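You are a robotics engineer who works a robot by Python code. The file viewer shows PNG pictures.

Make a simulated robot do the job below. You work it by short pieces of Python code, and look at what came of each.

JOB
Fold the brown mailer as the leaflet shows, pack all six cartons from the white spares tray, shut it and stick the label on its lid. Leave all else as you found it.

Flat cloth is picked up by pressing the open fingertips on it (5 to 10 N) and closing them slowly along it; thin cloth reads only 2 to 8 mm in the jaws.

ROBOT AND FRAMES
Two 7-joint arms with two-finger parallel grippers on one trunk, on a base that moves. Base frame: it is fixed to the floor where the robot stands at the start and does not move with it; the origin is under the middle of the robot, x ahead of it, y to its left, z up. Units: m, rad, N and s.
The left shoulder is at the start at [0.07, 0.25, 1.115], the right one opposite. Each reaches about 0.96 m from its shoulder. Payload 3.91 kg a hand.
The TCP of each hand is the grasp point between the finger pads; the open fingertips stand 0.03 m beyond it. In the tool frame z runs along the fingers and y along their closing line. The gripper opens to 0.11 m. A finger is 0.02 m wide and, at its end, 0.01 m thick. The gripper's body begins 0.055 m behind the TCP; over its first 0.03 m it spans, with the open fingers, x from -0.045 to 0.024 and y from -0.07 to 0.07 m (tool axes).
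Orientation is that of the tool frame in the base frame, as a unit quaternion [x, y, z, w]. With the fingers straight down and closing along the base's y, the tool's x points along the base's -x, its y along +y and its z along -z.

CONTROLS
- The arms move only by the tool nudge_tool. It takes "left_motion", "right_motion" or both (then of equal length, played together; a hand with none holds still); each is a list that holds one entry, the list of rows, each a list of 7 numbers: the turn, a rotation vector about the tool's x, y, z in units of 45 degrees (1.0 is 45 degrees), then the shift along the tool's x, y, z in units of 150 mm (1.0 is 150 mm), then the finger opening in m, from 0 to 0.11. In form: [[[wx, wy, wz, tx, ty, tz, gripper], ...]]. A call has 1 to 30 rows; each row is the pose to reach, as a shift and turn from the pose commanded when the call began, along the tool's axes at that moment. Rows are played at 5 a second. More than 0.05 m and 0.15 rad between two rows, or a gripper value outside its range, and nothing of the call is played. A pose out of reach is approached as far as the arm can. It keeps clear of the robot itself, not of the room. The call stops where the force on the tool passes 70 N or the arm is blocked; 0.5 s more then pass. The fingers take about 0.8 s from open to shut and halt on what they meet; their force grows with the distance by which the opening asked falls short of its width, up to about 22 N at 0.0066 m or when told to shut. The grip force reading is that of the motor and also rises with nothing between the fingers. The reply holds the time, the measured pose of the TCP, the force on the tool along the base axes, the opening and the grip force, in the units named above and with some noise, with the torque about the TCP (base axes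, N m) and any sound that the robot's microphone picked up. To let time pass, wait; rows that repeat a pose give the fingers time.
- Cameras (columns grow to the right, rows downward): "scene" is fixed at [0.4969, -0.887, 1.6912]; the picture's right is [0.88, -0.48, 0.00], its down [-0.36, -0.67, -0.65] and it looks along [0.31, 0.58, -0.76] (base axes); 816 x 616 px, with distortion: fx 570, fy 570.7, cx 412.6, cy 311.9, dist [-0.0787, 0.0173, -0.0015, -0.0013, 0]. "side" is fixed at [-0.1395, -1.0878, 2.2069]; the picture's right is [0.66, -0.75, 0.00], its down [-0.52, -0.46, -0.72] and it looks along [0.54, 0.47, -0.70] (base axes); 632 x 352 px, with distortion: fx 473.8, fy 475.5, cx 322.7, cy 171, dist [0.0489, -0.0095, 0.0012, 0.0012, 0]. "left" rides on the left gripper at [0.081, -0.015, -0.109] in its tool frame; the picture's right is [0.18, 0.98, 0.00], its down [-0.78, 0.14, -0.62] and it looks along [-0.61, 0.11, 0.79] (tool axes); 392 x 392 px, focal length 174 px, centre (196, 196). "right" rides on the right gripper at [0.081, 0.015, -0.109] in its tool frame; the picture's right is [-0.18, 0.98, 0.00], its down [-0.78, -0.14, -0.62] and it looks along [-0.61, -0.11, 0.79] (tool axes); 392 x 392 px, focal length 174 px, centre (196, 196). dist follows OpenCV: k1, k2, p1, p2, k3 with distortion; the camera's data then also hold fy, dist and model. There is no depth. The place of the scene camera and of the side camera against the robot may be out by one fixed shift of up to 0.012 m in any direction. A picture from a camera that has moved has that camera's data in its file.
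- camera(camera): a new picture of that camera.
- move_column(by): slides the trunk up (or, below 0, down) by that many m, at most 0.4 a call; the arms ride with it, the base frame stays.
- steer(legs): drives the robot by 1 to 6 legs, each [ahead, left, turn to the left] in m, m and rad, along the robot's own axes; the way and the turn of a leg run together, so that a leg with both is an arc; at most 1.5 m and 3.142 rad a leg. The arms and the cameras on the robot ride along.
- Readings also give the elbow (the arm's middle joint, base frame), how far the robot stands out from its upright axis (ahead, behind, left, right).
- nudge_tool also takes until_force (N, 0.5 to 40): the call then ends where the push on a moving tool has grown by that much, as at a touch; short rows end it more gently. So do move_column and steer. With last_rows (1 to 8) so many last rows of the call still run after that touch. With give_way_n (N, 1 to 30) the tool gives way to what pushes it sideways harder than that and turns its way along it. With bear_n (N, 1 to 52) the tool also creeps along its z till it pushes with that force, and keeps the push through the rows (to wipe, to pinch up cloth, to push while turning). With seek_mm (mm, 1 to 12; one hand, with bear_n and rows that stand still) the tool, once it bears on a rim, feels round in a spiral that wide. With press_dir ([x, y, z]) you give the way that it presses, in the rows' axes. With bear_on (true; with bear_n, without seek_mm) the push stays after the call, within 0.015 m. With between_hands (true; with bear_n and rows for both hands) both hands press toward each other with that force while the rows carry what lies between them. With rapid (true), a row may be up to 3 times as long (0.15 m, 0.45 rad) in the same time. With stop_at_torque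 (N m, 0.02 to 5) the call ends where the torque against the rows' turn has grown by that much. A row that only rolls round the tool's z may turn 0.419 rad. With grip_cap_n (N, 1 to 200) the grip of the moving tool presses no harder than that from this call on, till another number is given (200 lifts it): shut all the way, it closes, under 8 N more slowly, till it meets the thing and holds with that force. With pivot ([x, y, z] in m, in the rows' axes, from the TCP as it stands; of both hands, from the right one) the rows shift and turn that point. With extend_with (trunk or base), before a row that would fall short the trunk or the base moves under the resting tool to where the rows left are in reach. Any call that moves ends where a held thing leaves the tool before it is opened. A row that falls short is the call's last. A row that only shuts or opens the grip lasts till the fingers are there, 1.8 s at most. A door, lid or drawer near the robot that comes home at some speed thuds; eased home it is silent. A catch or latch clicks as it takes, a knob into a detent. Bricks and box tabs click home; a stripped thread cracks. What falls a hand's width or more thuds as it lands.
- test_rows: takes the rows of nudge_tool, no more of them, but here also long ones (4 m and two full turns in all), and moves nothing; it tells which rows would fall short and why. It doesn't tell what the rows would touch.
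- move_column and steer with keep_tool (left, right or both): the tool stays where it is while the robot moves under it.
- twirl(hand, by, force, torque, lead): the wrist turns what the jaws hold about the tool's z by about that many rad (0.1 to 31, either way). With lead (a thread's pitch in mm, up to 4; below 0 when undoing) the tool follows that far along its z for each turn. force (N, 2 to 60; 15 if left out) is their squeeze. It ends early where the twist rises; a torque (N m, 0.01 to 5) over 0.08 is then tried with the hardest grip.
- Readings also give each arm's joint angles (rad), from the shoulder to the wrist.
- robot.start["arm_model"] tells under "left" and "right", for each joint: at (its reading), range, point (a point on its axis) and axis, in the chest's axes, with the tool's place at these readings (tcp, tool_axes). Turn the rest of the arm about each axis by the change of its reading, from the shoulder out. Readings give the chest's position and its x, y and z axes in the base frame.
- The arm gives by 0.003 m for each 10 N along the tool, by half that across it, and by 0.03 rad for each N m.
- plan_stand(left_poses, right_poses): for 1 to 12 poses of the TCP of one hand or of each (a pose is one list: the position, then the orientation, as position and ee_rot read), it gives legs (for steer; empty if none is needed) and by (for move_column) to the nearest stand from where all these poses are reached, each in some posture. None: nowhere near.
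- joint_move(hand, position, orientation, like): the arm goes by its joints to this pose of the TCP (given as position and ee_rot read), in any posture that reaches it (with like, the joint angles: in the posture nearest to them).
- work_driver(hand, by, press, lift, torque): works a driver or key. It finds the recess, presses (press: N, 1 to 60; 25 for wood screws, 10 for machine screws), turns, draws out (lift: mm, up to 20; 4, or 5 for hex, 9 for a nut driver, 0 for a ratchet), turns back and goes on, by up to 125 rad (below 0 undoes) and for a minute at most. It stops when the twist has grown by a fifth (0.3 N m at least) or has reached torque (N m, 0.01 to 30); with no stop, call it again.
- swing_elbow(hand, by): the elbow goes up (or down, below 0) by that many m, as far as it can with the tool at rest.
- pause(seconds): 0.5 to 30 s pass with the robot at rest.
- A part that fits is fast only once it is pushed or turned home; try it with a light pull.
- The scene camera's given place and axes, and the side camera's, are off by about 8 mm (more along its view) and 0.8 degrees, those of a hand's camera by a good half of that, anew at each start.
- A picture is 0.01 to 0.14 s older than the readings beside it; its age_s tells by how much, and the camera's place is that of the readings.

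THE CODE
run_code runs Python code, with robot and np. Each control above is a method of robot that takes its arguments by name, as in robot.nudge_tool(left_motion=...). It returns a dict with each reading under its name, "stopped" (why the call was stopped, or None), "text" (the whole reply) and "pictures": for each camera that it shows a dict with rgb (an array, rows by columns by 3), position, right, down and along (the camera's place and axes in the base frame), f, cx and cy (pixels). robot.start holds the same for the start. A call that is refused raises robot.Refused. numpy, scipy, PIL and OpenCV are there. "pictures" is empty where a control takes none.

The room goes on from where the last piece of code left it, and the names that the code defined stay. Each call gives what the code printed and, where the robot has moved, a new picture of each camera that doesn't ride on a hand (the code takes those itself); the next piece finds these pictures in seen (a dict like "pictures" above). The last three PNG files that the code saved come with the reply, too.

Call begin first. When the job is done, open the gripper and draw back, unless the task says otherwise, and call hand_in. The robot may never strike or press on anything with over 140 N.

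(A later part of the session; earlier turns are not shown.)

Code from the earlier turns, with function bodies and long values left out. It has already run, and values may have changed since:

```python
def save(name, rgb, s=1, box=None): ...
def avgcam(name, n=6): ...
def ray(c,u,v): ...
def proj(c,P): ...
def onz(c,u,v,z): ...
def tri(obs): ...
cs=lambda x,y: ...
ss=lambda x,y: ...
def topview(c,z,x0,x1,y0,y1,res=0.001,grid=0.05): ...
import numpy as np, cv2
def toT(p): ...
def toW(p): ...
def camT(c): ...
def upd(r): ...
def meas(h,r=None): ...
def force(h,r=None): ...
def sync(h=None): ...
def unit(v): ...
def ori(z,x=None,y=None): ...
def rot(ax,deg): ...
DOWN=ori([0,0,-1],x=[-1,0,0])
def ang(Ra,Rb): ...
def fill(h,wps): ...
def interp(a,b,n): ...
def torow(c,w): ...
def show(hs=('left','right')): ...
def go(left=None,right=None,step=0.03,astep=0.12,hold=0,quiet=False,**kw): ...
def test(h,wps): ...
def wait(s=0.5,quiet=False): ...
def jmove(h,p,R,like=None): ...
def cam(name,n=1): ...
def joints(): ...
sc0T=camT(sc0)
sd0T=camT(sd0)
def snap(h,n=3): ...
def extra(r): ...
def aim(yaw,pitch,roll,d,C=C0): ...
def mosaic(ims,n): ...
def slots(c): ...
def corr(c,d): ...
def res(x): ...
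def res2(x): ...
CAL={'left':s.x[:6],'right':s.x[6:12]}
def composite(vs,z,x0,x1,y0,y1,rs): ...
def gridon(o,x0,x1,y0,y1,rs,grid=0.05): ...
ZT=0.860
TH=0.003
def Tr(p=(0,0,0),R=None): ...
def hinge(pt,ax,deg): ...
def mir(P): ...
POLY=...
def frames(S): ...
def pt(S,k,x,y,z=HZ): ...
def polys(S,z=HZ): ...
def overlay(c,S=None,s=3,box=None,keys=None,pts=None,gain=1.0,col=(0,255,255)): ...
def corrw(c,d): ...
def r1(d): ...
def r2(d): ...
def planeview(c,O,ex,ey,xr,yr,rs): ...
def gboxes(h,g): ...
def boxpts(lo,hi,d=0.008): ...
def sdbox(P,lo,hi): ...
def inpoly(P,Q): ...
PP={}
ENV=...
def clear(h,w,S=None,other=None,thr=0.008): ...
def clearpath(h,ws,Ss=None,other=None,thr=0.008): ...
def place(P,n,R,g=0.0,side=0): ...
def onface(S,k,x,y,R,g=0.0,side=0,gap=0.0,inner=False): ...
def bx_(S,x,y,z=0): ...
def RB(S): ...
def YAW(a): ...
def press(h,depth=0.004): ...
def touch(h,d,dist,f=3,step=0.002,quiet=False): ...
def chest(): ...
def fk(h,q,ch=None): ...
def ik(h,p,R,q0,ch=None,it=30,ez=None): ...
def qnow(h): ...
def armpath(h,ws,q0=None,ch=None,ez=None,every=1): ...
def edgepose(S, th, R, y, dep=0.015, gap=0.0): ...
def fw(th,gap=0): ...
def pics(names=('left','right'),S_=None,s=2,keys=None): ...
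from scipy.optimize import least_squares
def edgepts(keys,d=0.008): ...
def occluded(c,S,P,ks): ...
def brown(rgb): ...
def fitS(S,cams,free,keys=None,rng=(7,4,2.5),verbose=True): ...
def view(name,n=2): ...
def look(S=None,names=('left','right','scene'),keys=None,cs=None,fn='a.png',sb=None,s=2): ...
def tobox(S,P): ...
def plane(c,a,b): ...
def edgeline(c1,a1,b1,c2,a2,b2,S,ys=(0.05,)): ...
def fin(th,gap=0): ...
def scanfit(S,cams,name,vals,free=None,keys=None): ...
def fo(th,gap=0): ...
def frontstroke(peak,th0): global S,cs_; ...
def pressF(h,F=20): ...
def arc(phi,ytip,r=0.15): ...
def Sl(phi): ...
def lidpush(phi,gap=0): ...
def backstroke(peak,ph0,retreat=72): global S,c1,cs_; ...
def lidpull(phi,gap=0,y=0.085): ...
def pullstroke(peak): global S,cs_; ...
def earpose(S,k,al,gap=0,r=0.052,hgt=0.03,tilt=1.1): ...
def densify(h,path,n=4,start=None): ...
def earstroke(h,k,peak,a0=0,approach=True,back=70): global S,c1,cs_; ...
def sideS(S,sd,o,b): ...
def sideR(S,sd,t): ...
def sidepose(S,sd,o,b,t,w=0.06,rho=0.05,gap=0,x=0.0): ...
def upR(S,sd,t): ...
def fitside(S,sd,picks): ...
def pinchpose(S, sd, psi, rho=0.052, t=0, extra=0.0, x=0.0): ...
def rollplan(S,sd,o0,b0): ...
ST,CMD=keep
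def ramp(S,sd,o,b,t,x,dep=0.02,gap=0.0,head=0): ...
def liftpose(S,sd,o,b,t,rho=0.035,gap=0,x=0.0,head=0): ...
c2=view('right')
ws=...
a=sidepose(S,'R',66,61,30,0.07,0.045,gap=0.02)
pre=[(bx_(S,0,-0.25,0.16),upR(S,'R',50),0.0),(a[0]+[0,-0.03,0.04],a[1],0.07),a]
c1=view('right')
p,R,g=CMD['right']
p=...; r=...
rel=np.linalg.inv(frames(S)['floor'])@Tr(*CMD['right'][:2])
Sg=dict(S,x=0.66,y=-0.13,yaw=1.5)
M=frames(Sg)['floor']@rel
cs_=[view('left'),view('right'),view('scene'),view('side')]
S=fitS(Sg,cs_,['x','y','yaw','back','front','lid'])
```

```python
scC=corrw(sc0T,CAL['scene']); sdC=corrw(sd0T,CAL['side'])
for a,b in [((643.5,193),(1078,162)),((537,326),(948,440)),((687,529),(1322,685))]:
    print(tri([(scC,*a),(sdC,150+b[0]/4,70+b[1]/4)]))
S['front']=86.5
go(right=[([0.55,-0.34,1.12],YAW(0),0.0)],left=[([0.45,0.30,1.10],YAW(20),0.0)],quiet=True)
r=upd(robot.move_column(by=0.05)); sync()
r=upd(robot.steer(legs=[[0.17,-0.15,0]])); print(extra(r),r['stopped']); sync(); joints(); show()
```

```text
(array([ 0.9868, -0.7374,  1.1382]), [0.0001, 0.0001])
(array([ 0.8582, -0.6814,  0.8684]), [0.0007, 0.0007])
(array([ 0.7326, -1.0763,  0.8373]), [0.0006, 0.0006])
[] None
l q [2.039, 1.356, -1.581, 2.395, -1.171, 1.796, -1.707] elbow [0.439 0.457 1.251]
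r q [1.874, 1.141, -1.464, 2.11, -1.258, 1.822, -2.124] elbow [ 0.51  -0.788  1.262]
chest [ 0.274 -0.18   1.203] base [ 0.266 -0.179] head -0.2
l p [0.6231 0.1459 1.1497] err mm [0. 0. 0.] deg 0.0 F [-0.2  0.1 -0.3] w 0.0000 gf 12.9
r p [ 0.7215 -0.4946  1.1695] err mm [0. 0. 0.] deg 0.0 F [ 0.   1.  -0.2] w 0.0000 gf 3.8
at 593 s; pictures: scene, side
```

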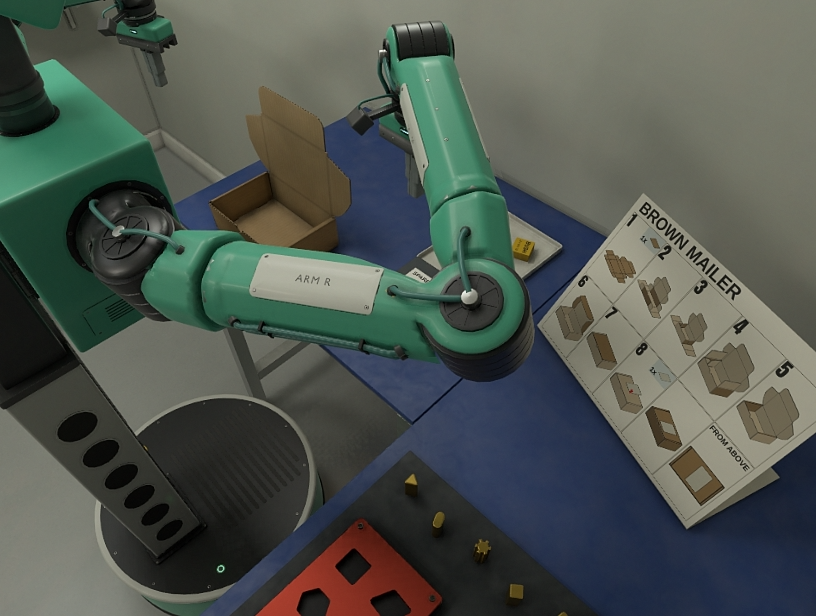

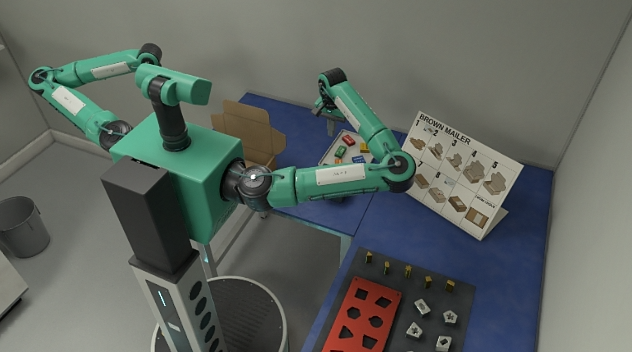

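```python
tv=[]
for p,R in [([0.74,-0.50,1.08],rot([0,1,0],15)@DOWN),([0.93,-0.50,1.03],DOWN),([0.97,-0.47,1.02],YAW(-90)),([0.92,-0.52,1.03],rot([0,1,0],-20)@YAW(-170))]:
    if len(tv)==2: pass
    t=test('right',[(p,R)])
    if 'every' not in t: print(t[:200]); continue
    go(right=[(p,R,0.0)],quiet=True); wait(0.5,True); tv.append(view('right',4)); joints()
look(None,cs=tv);
```

```text
l q [2.042, 1.354, -1.578, 2.393, -1.166, 1.801, -1.705] elbow [0.437 0.456 1.249]
r q [1.726, 1.082, -1.588, 1.981, -1.248, 1.81, -2.211] elbow [ 0.536 -0.774  1.232]
chest [ 0.273 -0.18   1.201] base [ 0.266 -0.179] head -0.0
l q [2.037, 1.358, -1.576, 2.398, -1.169, 1.798, -1.705] elbow [0.437 0.454 1.25 ]
r q [1.637, 0.826, -1.621, 1.497, -1.527, 1.569, -2.477] elbow [ 0.621 -0.712  1.225]
chest [ 0.274 -0.179  1.204] base [ 0.266 -0.179] head -0.0
l q [2.039, 1.358, -1.576, 2.398, -1.169, 1.798, -1.705] elbow [0.435 0.458 1.252]
r q [1.607, 0.695, -1.606, 1.337, -1.543, 1.566, -0.935] elbow [ 0.656 -0.671  1.215]
chest [ 0.274 -0.179  1.204] base [ 0.266 -0.179] head -0.0
l q [2.039, 1.356, -1.576, 2.396, -1.169, 1.798, -1.705] elbow [0.437 0.455 1.251]
r q [1.609, 1.004, -1.6, 1.766, -1.798, 1.312, 0.613] elbow [ 0.568 -0.76   1.211]
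chest [ 0.274 -0.18   1.203] base [ 0.266 -0.179] head -0.0
at 605 s; pictures: scene, side, a.png
```

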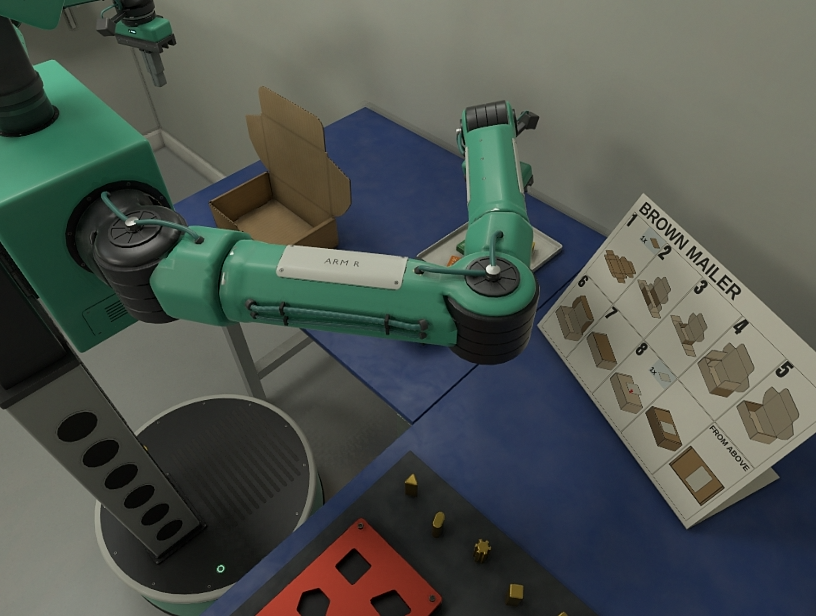

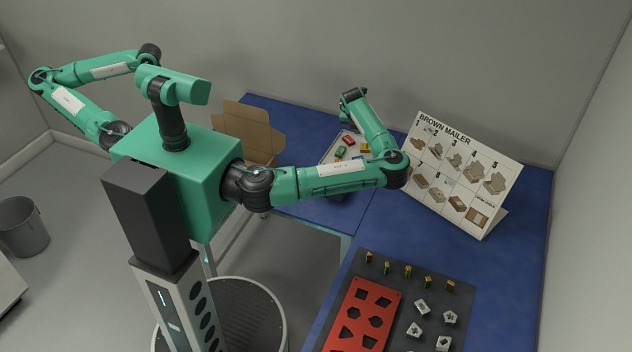

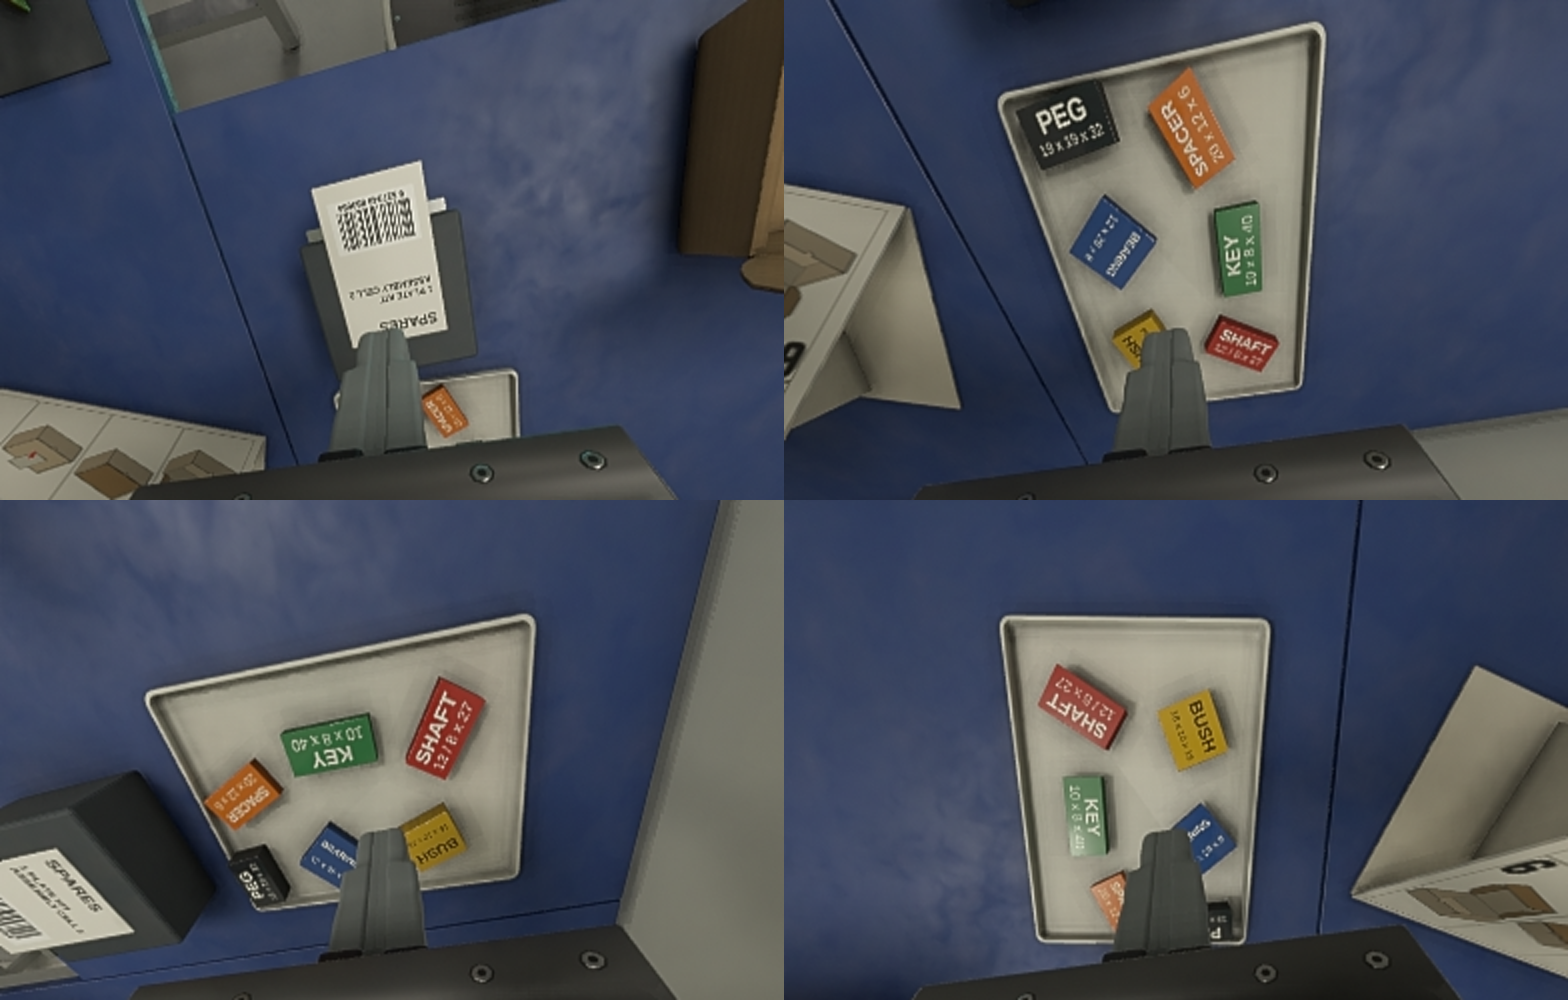

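```python
from scipy.optimize import minimize
def cub(p,z0=0.863):
    x,y,a,L_,W_,H=p; R=rot([0,0,1],a)
    return np.array([R@[sx*L_/2,sy*W_/2,z]+[x,y,z0] for z in (0,H) for sx,sy in ((1,1),(1,-1),(-1,-1),(-1,1))])
def cmask(rgb,name):
    hsv=cv2.cvtColor(np.clip(rgb,0,255).astype(np.uint8),cv2.COLOR_RGB2HSV); H,Sa,V=[hsv[...,i].astype(int) for i in range(3)]
    if name=='red': m=((H<6)|(H>170))&(Sa>90)
    if name=='orange': m=(H>=6)&(H<17)&(Sa>100)
    if name=='yellow': m=(H>=17)&(H<32)&(Sa>120)
    if name=='green': m=(H>45)&(H<85)&(Sa>65)
    if name=='blue': m=(H>95)&(H<125)&(Sa>80)
    if name=='black': m=(V<48)&(Sa<110)
    return m
CART={'red':[1.015,-0.462,45,0.06,0.035,0.022],'yellow':[0.995,-0.553,15,0.05,0.04,0.025],'green':[0.932,-0.458,0,0.065,0.032,0.022],'blue':[0.905,-0.552,40,0.047,0.047,0.018],'orange':[0.852,-0.478,22,0.055,0.035,0.02],'black':[0.835,-0.558,90,0.052,0.035,0.03]}
def fitcart(name,cams,p0):
    data=[]
    for c in cams:
        uv=proj(c,cub(p0)); m=cmask(c['rgb'],name).astype(np.uint8)
        roi=np.zeros_like(m); cv2.fillConvexPoly(roi,cv2.convexHull(np.round(uv).astype(np.int32)),1)
        if 'hand' in c:
            occ=np.zeros_like(m); cv2.fillPoly(occ,[np.array([[160,235],[168,180],[178,160],[207,160],[215,180],[220,235]])],1); occ[212:]=1
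            if (occ*roi).sum()>0: continue
        roi=cv2.dilate(roi,np.ones((9,9) if 'hand' in c else (5,5))); m=cv2.morphologyEx(m*roi,cv2.MORPH_CLOSE,np.ones((3,3)))
        n,lab,st,_=cv2.connectedComponentsWithStats(m)
        if n<2: continue
        k=1+st[1:,4].argmax(); vv,uu=np.nonzero(lab==k); data.append((c,np.c_[uu,vv]+0.5))
    dirs=np.array([[np.cos(a),np.sin(a)] for a in np.linspace(0,2*np.pi,48,endpoint=False)])
    sc_=np.array([1e-3,1e-3,1,1e-3,1e-3,1e-3])
    def rs(x): 
        P=cub(p0+x*sc_); return np.concatenate([(proj(c,P)@dirs.T).max(0)-(Q@dirs.T).max(0)-0.5 for c,Q in data])
    s=least_squares(rs,np.zeros(6),loss='soft_l1'); return p0+s.x*sc_,len(data),np.std(s.fun)
for k in CART:
    for it in range(2):
        p,n,e=fitcart(k,tv[1:]+([scC] if k not in('orange',) else []),np.array(CART[k],float)); CART[k]=p
    print(k,p,n,round(e,2))
def drawcubs(c,cubs,s=3,box=(0,0,392,250)):
    im=overlay(c,None,s,box,gain=1.3)
    for P in cubs:
        uv=(proj(c,P)-np.array(box[:2]))*s-0.5
        for a,b in [(4,5),(5,6),(6,7),(7,4),(0,4),(1,5),(2,6),(3,7)]: cv2.line(im,tuple(np.round(uv[a]).astype(int)),tuple(np.round(uv[b]).astype(int)),(0,255,255),1)
    return im
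save('a.png',np.hstack([drawcubs(tv[1],[cub(p) for p in CART.values()],4,(100,0,290,210)),drawcubs(tv[2],[cub(p) for p in CART.values()],4,(70,30,280,240))]))
```

```text
red [ 1.0128 -0.4529 58.2752  0.0534  0.0295  0.0156] 3 0.65
yellow [ 0.9957 -0.5365 19.2607  0.0424  0.0361  0.0199] 2 0.68
green [ 0.9341 -0.449  -0.2256  0.0596  0.028   0.0146] 4 2.24
blue [ 0.9129 -0.5401 41.1351  0.0431  0.0418  0.0153] 2 0.51
orange [ 0.857  -0.4727 24.0664  0.0512  0.0295  0.016 ] 2 0.74
black [ 0.8406 -0.5453 96.5529  0.0501  0.0298  0.0198] 3 1.42
at 605 s; pictures: a.png
```

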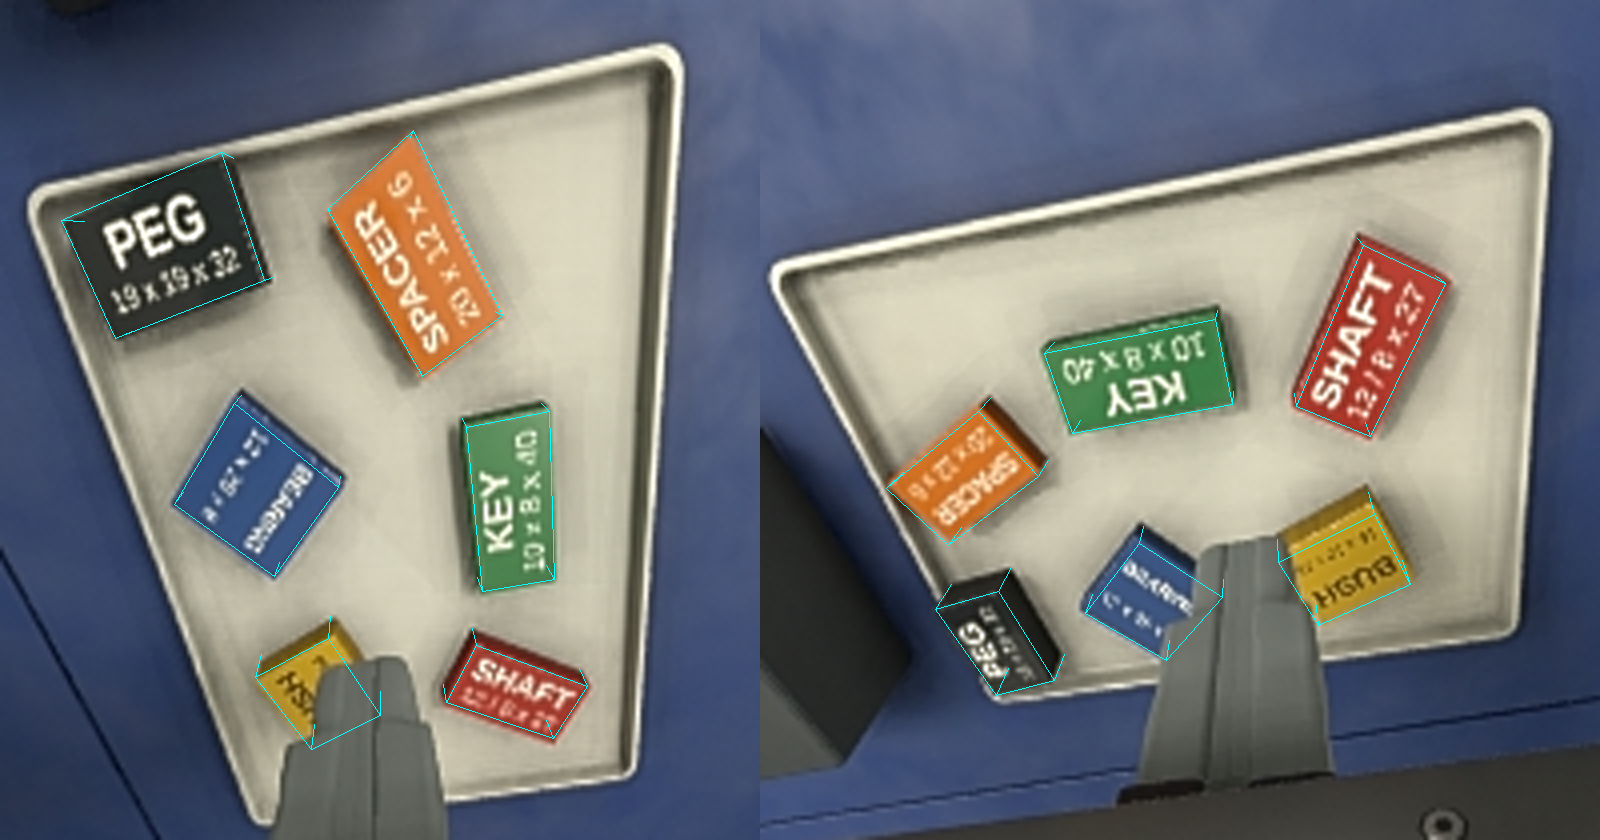

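```python
h2=lambda c,x,y,ox=0,oy=0:(c,(x-ox)/2,(y-oy)/2)
cs2=lambda x,y:(scC,170+x/3.5,130+y/3.5)
print('tray FL',tri([h2(tv[1],1320,27,784),h2(tv[2],150,695,0,500),h2(tv[3],1040,939,784,500)]))
print('tray FR',tri([h2(tv[1],1003,97,784),h2(tv[2],258,908,0,500),h2(tv[3],1246,941,784,500)]))
print('tray BL',tri([h2(tv[1],1300,387,784),h2(tv[2],531,619,0,500),h2(tv[3],1004,620,784,500)]))
print('tray BR',tri([h2(tv[1],1114,409,784),h2(tv[2],519,876,0,500),h2(tv[3],1266,623,784,500)]))
print('label FL',tri([h2(tv[0],421,160),cs2(704,598)]))
print('label FR',tri([h2(tv[0],312,189),cs2(812,679)]))
print('label BL',tri([h2(tv[0],446,330),cs2(860,481),h2(tv[2],59,849,0,500)]))
print('label BR',tri([h2(tv[0],352,349),cs2(967,555),h2(tv[2],133,947,0,500)]))
print('disp BL',tri([h2(tv[0],477,354),cs2(868,446),h2(tv[2],64,806,0,500)]))
print('disp FR',tri([h2(tv[0],301,248),cs2(884,668)]))
print('disp FL',tri([h2(tv[0],458,210),cs2(722,552)]))
print('bar L',tri([h2(tv[0],445,203),cs2(724,563)]))
save('a.png',np.hstack([overlay(tv[0],None,6,(135,65,255,195)),overlay(scC,None,780/100,(365,250,470,350),gain=1.2)]))
```

```text
tray FL (array([ 0.8238, -0.3965,  0.8685]), [0.0009, 0.0013, 0.0019])
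tray FR (array([ 0.8195, -0.5834,  0.8686]), [0.0026, 0.0006, 0.0028])
tray BL (array([ 1.0684, -0.4014,  0.8746]), [0.0015, 0.0008, 0.002])
tray BR (array([ 1.0673, -0.5858,  0.8722]), [0.0013, 0.003, 0.0017])
label FL (array([ 0.6413, -0.467 ,  0.9362]), [0.0011, 0.0011])
label FR (array([ 0.6444, -0.5423,  0.935 ]), [0.0012, 0.0012])
label BL (array([ 0.7561, -0.4627,  0.9349]), [0.0009, 0.0008, 0.0003])
label BR (array([ 0.7562, -0.542 ,  0.9422]), [0.0043, 0.0019, 0.0043])
disp BL (array([ 0.7803, -0.4404,  0.9313]), [0.0004, 0.0033, 0.003])
disp FR (array([ 0.6779, -0.5603,  0.931 ]), [0.0001, 0.0001])
disp FL (array([ 0.6737, -0.4447,  0.9285]), [0.0005, 0.0005])
bar L (array([ 0.6678, -0.4533,  0.9312]), [0.0003, 0.0003])
at 605 s; pictures: a.png
```

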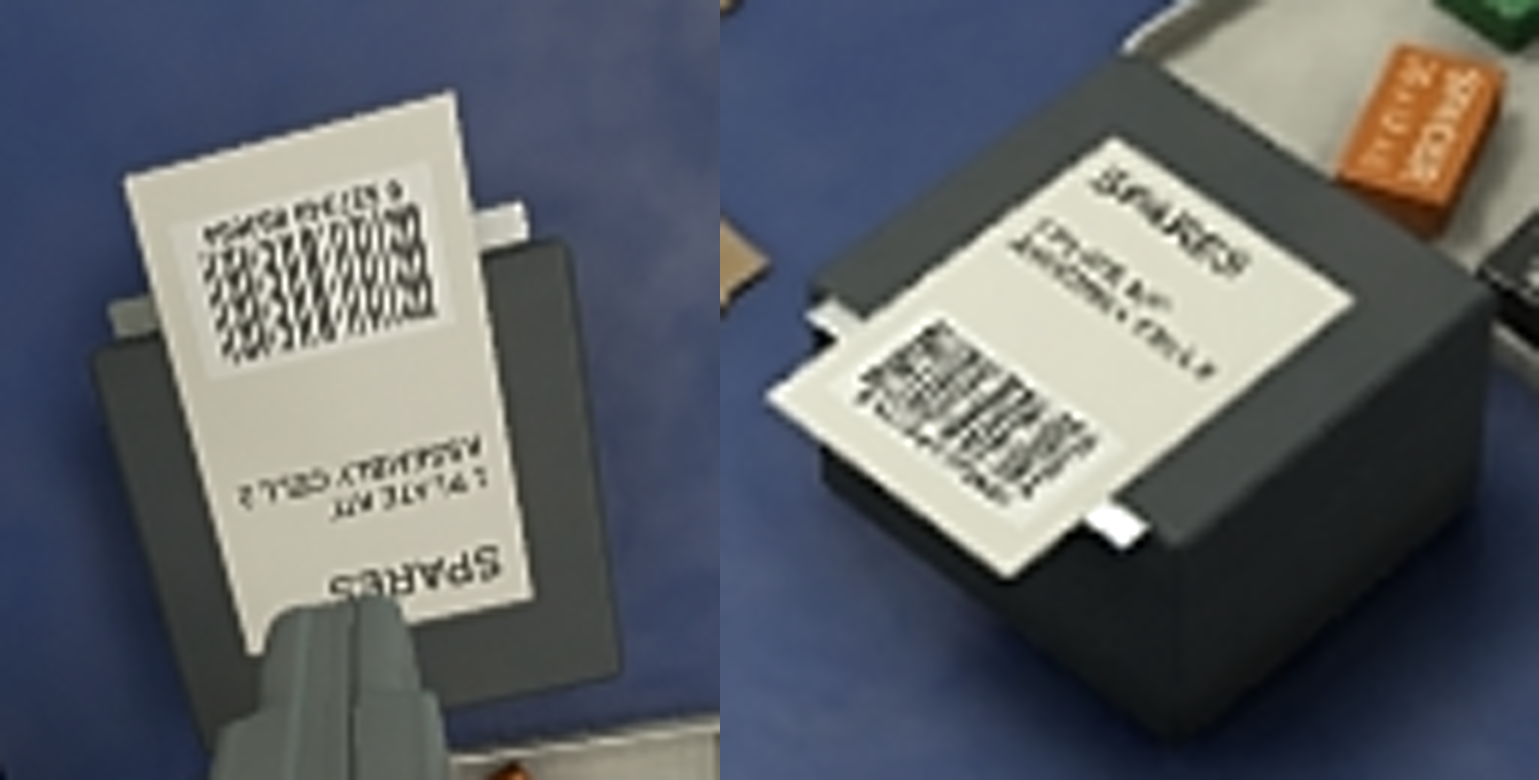

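```python
ENV['disp']=((0.64,-0.562,ZT),(0.782,-0.438,0.937)); ENV['tray']=((0.818,-0.587,ZT),(1.071,-0.395,0.8635))
ENV['leaflet']=((0.85,-1.2,ZT),(1.15,-0.68,1.15))
def RP(yaw,pitch): return rot([0,0,1],yaw)@rot([0,1,0],-pitch)@DOWN
PLAN={'green':(-180,16,0.031,0.0),'red':(-121.7,16,0.033,0.056),'orange':(-156,16,0.034,-0.056),
      'yellow':(-160.7,6,-0.023,0.056),'blue':(-48.9,6,-0.022,0.0),'black':(-83.5,6,-0.02,-0.056)}
ZF=0.863
def pickpose(k,tipz=None):
    x,y,a,L_,W_,H=CART[k]; yaw,pi,_,_=PLAN[k]; R=RP(yaw,pi)
    tz=(ZF+0.002+0.01*np.sin(np.radians(pi))) if tipz is None else tipz
    return (np.array([x,y,tz])-R[:,2]*0.03,R,W_+0.02)
def placepose(k,tipz=None):
    yaw,pi,x,y=PLAN[k]; R=RB(S)@RP(0,pi)
    tz=(ZF+0.002+0.01*np.sin(np.radians(pi))) if tipz is None else tipz
    P=bx_(S,x,y,0); P[2]=tz-ZF+ZT+TH
    return (P-R[:,2]*0.03,R,0.0)
def carry(k):
    yaw,pi,_,_=PLAN[k]; w=pickpose(k); d=placepose(k)
    return [([w[0][0],w[0][1],1.0],w[1]),([0.90,-0.47,1.04],RP(yaw/2,pi)),([0.87,-0.46,1.04],RP(0,pi)),([0.66,-0.40,1.04],d[1]),([0.645,d[0][1],1.02],d[1]),(d[0]+[0,0,0.085],d[1]),(d[0]+[0,0,0.012],d[1])]
for k in PLAN:
    w=pickpose(k); path=[(a[0],a[1],CART[k][4]) for a in carry(k)]
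    print(k,end=' '); clearpath('right',[w]+densify('right',path,4,w),S,CMD['left'],thr=0.006)
go(right=[([0.985,-0.495,0.96],RP(-170,0),0.0),([0.972,-0.492,0.905],)],quiet=True)
touch('right',[0,0,-1],0.02,2,0.001); go(right=[(CMD['right'][0]+[0,0,0.06],)],quiet=True)
```

```text
green right clear: f+/table 5@0, f+/tray 2@0, f-/table 5@0, f-/tray 2@0
red right clear: f+/table 5@0, f+/tray 2@0, f-/table 5@0, f-/tray 2@0
orange right clear: f+/table 5@0, f+/tray 2@0, f-/table 5@0, f-/tray 2@0
yellow right clear: f+/table 5@0, f+/tray 1@0, f-/table 5@0, f-/tray 1@0
blue right clear: f+/table 5@0, f+/tray 1@0, f-/table 5@0, f-/tray 1@0
black right clear: f+/table 5@0, f+/tray 1@0, f-/table 5@0, f-/tray 3@0
  STOPPED stopped in row 14 (right hand): the force on the tool changed by as much as was asked; the commanded pose now lies on the row's line, as far along as 
r p [ 0.9724 -0.4912  0.8944] err mm [0. 0. 0.] deg 0.0 F [ 0.4 -0.  -0.3] w 0.0000 gf 3.8
at 612 s; pictures: scene, side
```

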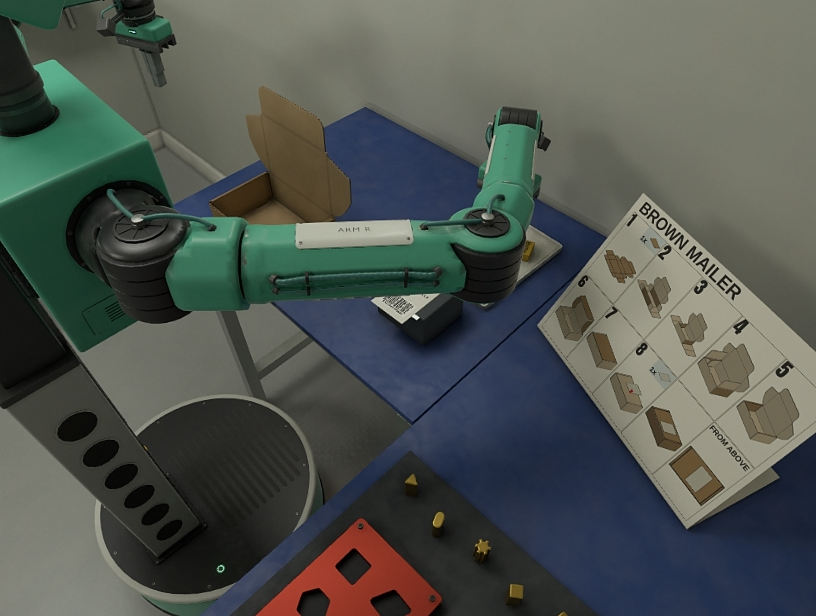

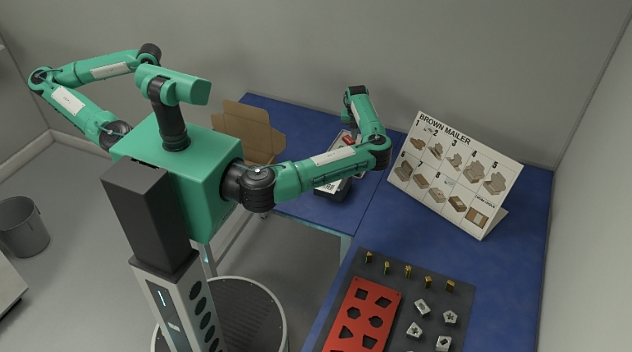

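```python
ZF=0.864
def settle(h,w,n=1):
    # correct the small steady error of the arm
    go(**{h:[w]},hold=2,quiet=True)
    for i in range(n):
        e=meas(h)[0]-np.asarray(w[0])
        if np.linalg.norm(e)>0.001: go(**{h:[(CMD[h][0]-e,)]},hold=2,quiet=True)
def pick(k,tipz=None,via=None):
    global c1,c2
    w=pickpose(k,tipz); up=(w[0]+[0,0,0.035],w[1],w[2])
    go(right=(via or [])+[(w[0]+[0,0,0.08],w[1],w[2]),up],quiet=True,hold=2); c1=view('right')
    e=meas('right')[0]-up[0]; e[2]=0
    r=go(right=[(w[0]-e,w[1],w[2])],step=0.005,until_force=4,quiet=True)
    go(right=[(None,None,0.0)],hold=5,grip_cap_n=12)
    r=go(right=[(CMD['right'][0]+[0,0,0.05],)],step=0.012,hold=2); c2=view('right')
    return r['right_width']
pick('green'); look(None,cs=[c1,c2]);
```

```text
r p [ 0.9408 -0.4491  0.8974] err mm [-1.6  1.  -0.2] deg 0.3 F [-0.1  0.1  1.2] w 0.0291 gf 10.0
r p [ 0.9414 -0.45    0.9481] err mm [-1.1  0.1  0.5] deg 0.4 F [-0.4 -0.1 -0.5] w 0.0291 gf 10.5
at 619 s; pictures: scene, side, a.png
```

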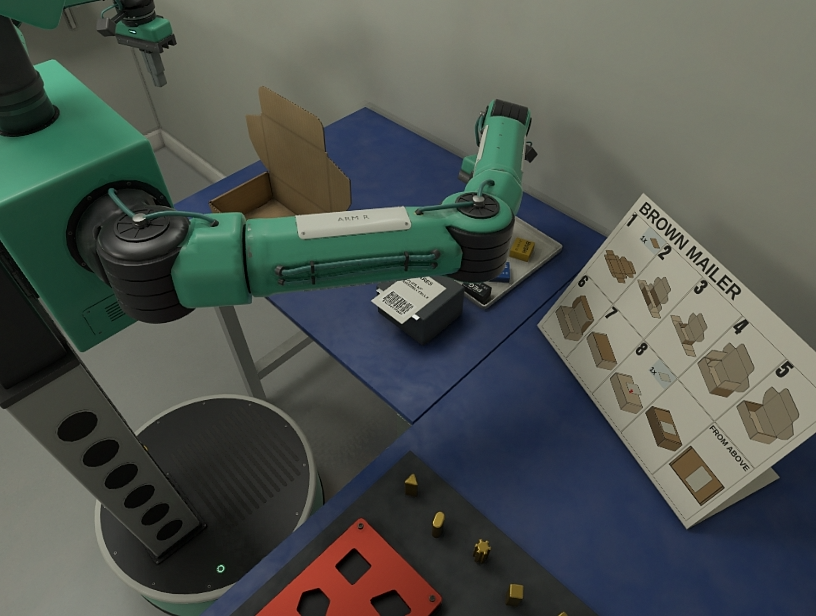

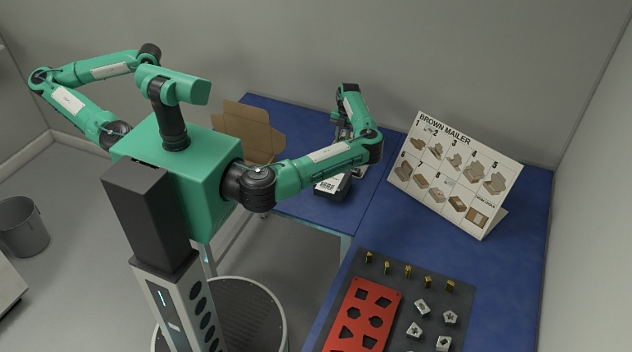

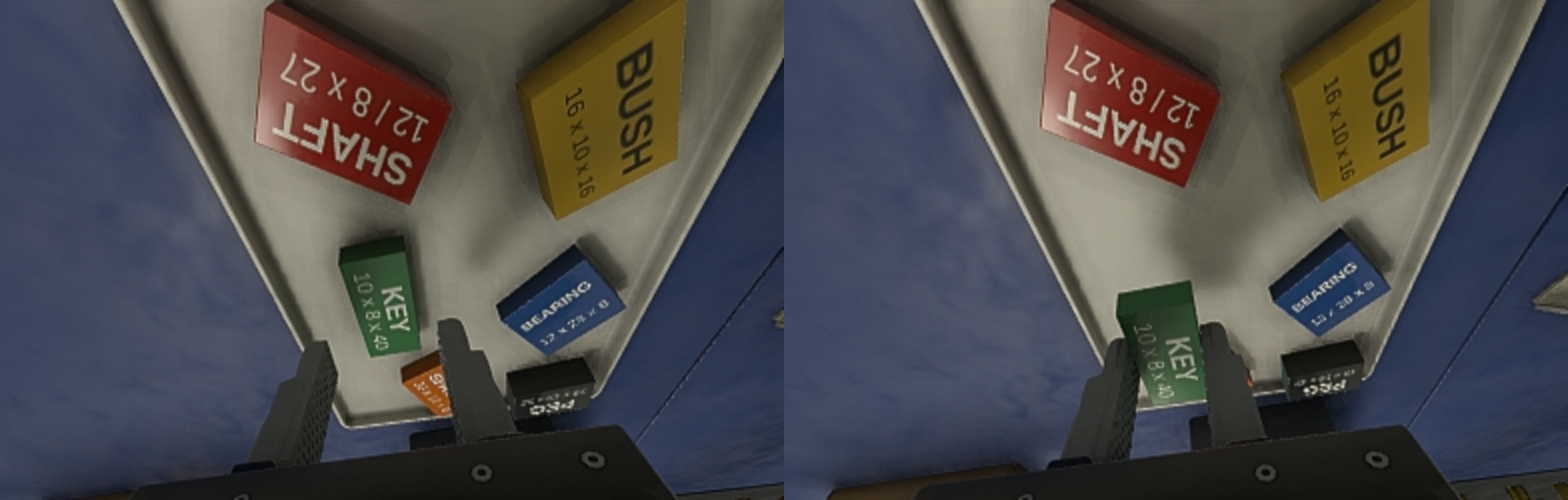

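```python
def armclear(h,ws,S,q0=None):
    ws=fill(h,ws); q=qnow(h) if q0 is None else q0; F=frames(S); P=np.concatenate([(PP[k]@F[k].T)[:,:3] for k in POLY]); out=[]
    for w in ws:
        q,e,pts=ik(h,w[0],w[1],q); a,b=pts[3],pts[5]; t=np.clip((P-a)@(b-a)/((b-a)@(b-a)),0,1)
        d=np.linalg.norm(P-(a+t[:,None]*(b-a)),axis=1)-(0.068-0.02*t); out.append(d.min())
    return round(min(out),3),int(np.argmin(out))
def place(P,n,R,g=0.0,side=0):
    ys=[-g/2-0.01,g/2+0.01] if side==0 else ([g/2,g/2+0.01] if side>0 else [-g/2-0.01,-g/2])
    m=R.T@(-unit(n)); k=lambda v: np.clip(v/0.15,-1,1)
    c=np.array([0.01*k(m[0]),np.mean(ys)+(ys[1]-ys[0])/2*k(m[1]),0.03])
    off=max(np.array([x,y,0.03])@m for x in (-0.01,0.01) for y in ys)-c@m
    return np.asarray(P)-R@c+unit(n)*off
def put(k,tipz=None):
    global c1,c2
    path=carry(k); wd=ST['last']['right_width']
    r=go(right=path[:4],quiet=True)
    if r['stopped']: raise RuntimeError('stopped')
    ac=armclear('right',densify('right',path[4:],3),S); print('forearm clearance',ac)
    if ac[0]<0.005: raise RuntimeError('forearm')
    r=go(right=path[4:6],quiet=True,hold=2); joints()
    if r['stopped']: raise RuntimeError('stopped')
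    d=placepose(k,tipz); e=meas('right')[0]-path[5][0]; e[2]=0
    go(right=[(d[0]-e+[0,0,0.012],)],step=0.015,quiet=True)
    r=go(right=[(d[0]-e+[0,0,-0.003],)],step=0.002,until_force=2.5)
    go(right=[(None,None,wd+0.008)],hold=4,quiet=True); c1=view('right')
    p=CMD['right'][0]
    go(right=[(p+[0,0,0.04],)],step=0.012,quiet=True)
    go(right=[(p+[0,0,0.09],),([0.64,p[1],1.03],)],quiet=True,hold=2); c2=view('right')
put('green'); look(None,cs=[c1,c2]);
```

```text
>> ['right hand out of reach, approached as far as the arm can: row 8 (row 8: joint 4 at its end (1 is at the shoulder); short by 0.01 m and 0.0 rad)']
r p [ 0.6665 -0.4022  1.039 ] err mm [0. 0. 0.] deg 0.0 F [-0.4  0.1 -0.1] w 0.0291 gf 10.8
Traceback (most recent call last):
  File "code77", line 30, in <module>
    put('green'); look(None,cs=[c1,c2]);
    ~~~^^^^^^^^^
  File "code77", line 17, in put
    r=go(right=path[:4],quiet=True)
RuntimeError: fell short
at 628 s; pictures: scene, side
```

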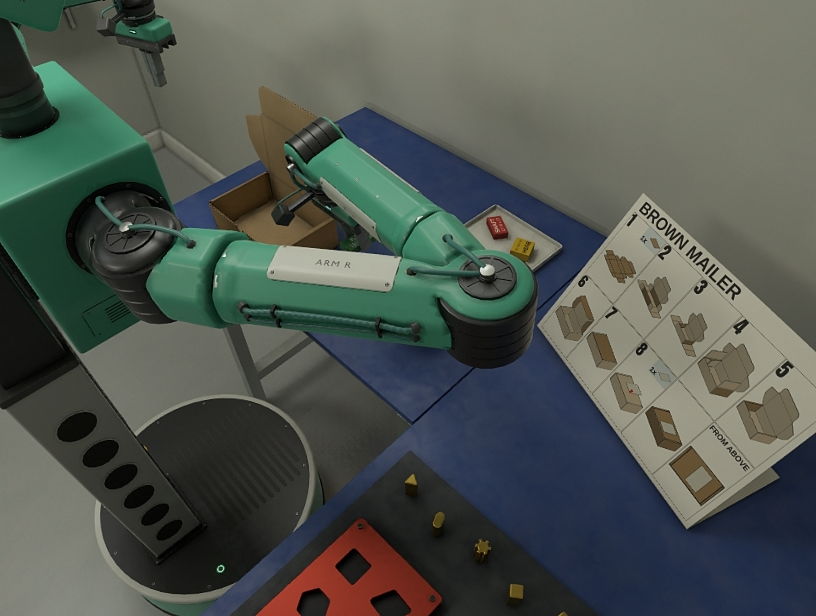

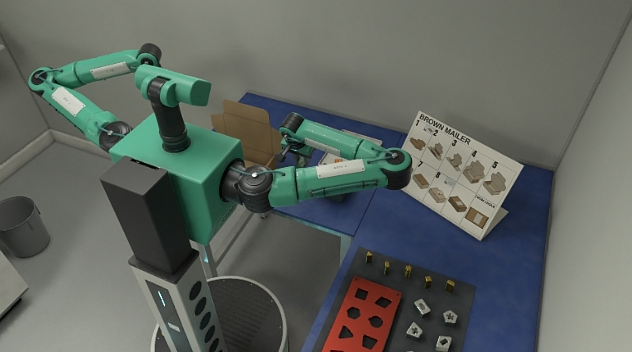

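```python
def carry(k):
    yaw,pi,_,_=PLAN[k]; w=pickpose(k); d=placepose(k)
    return [([w[0][0],w[0][1],1.0],w[1]),([0.90,-0.47,1.04],RP(yaw/2,pi)),([0.87,-0.46,1.04],RP(0,pi)),([0.70,-0.39,1.04],d[1]),([0.665,-0.31,1.03],d[1]),([0.65,d[0][1],1.02],d[1]),(d[0]+[0,0,0.085],d[1]),(d[0]+[0,0,0.012],d[1])]
def put(k,tipz=None,start=0):
    global c1,c2
    path=carry(k); wd=ST['last']['right_width']
    r=go(right=path[start:4],quiet=True)
    if r['stopped']: raise RuntimeError('stopped')
    dn=densify('right',path[4:],3)
    ac=armclear('right',dn,S); print('forearm clearance',ac); clearpath('right',[(a[0],a[1],wd) for a in dn],S,CMD['left'])
    if ac[0]<0.005: raise RuntimeError('forearm')
    r=go(right=path[4:7],quiet=True,hold=2)
    if r['stopped']: raise RuntimeError('stopped')
    d=placepose(k,tipz); e=meas('right')[0]-path[6][0]; e[2]=0
    go(right=[(d[0]-e+[0,0,0.012],)],step=0.015,quiet=True)
    r=go(right=[(d[0]-e+[0,0,-0.003],)],step=0.002,until_force=2.5)
    go(right=[(None,None,wd+0.008)],hold=4,quiet=True); c1=view('right')
    p=CMD['right'][0]
    go(right=[(p+[0,0,0.04],)],step=0.012,quiet=True)
    go(right=[(p+[0,0,0.09],),([0.65,p[1],1.02],)],quiet=True,hold=2); c2=view('right')
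put('green',start=3); joints(); look(None,cs=[c1,c2]);
```

```text
forearm clearance (np.float64(0.032), 11)
right clear: 
  STOPPED stopped in row 8 (right hand): the force on the tool changed by as much as was asked; the commanded pose now lies on the row's line, as far along as t
r p [ 0.6843 -0.1305  0.8972] err mm [0. 0. 0.] deg 0.0 F [ 0.3 -0.2  0. ] w 0.0291 gf 11.0
l q [2.035, 1.351, -1.567, 2.393, -1.164, 1.803, -1.702] elbow [0.436 0.454 1.25 ]
r q [1.662, 0.159, -1.632, 2.182, -1.778, 1.595, -1.147] elbow [ 0.737 -0.475  1.238]
chest [ 0.274 -0.178  1.202] base [ 0.266 -0.179] head -0.0
at 640 s; pictures: scene, side, a.png
```

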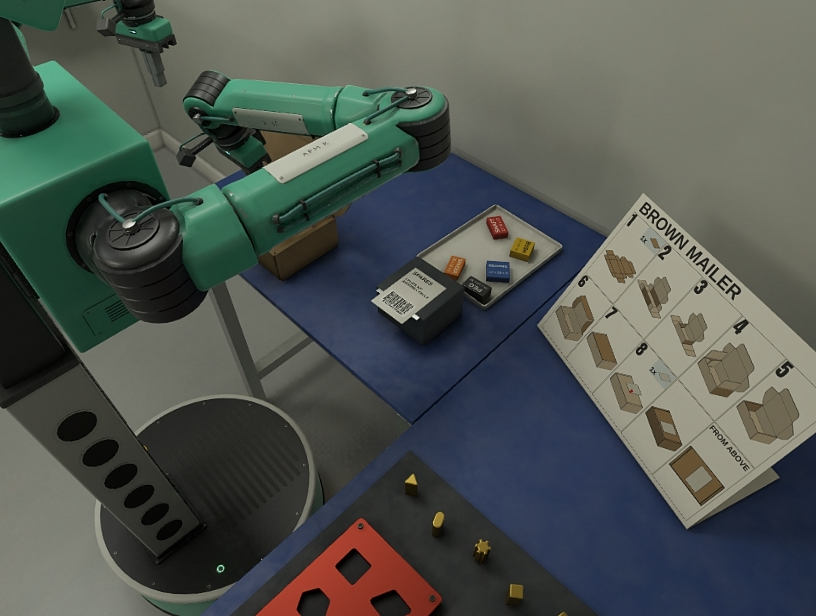

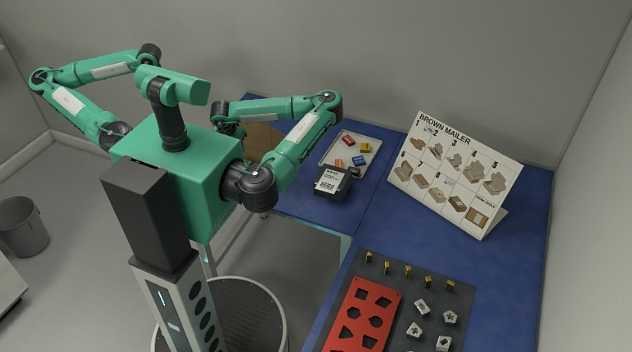

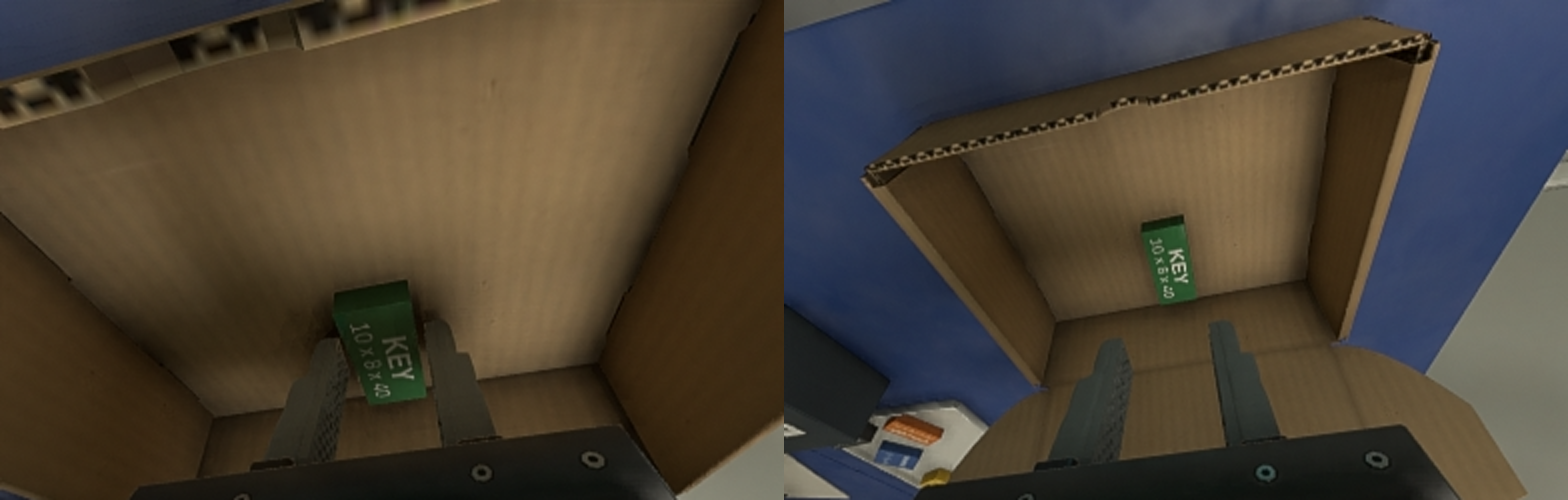

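```python
def goback(k):
    yaw,pi,_,_=PLAN[k]
    return [([0.665,-0.31,1.03],RP(0,12)),([0.70,-0.39,1.04],RP(0,12)),([0.87,-0.46,1.04],RP(0,pi)),([0.90,-0.47,1.04],RP(yaw/2,pi))]
pics_=[]
for k in ('red','orange'):
    wd=pick(k,via=goback(k)); pics_.append(c2)
    assert abs(wd-CART[k][4])<0.005, wd
    put(k); pics_.append(c2)
look(None,cs=pics_);
```

```text
r p [ 1.0189 -0.4458  0.8972] err mm [ 0.2 -2.7 -0.4] deg 0.4 F [-0.2 -0.  -0.1] w 0.0312 gf 10.7
r p [ 1.0189 -0.4444  0.9477] err mm [ 0.2 -1.4  0.1] deg 0.4 F [ 0. -0.  0.] w 0.0312 gf 11.0
forearm clearance (np.float64(0.012), 11)
right clear: 
  STOPPED stopped in row 8 (right hand): the force on the tool changed by as much as was asked; the commanded pose now lies on the row's line, as far along as t
r p [ 0.6887 -0.0751  0.8978] err mm [0. 0. 0.] deg 0.0 F [ 0.1 -0.2 -0.1] w 0.0312 gf 10.8
r p [ 0.8636 -0.4686  0.8993] err mm [ 0.9 -0.2  1.7] deg 0.4 F [-0.2 -0.1  1.2] w 0.0294 gf 10.9
r p [ 0.8652 -0.4666  0.9478] err mm [2.4 1.8 0.2] deg 0.4 F [ 0.  -0.2  0.2] w 0.0294 gf 10.7
forearm clearance (np.float64(0.05), 11)
right clear: 
  STOPPED stopped in row 7 (right hand): the force on the tool changed by as much as was asked; the commanded pose now lies on the row's line, as far along as t
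r p [ 0.6916 -0.1848  0.8983] err mm [0. 0. 0.] deg 0.0 F [-1.  -0.3 -0.5] w 0.0294 gf 10.9
at 705 s; pictures: scene, side, a.png
```

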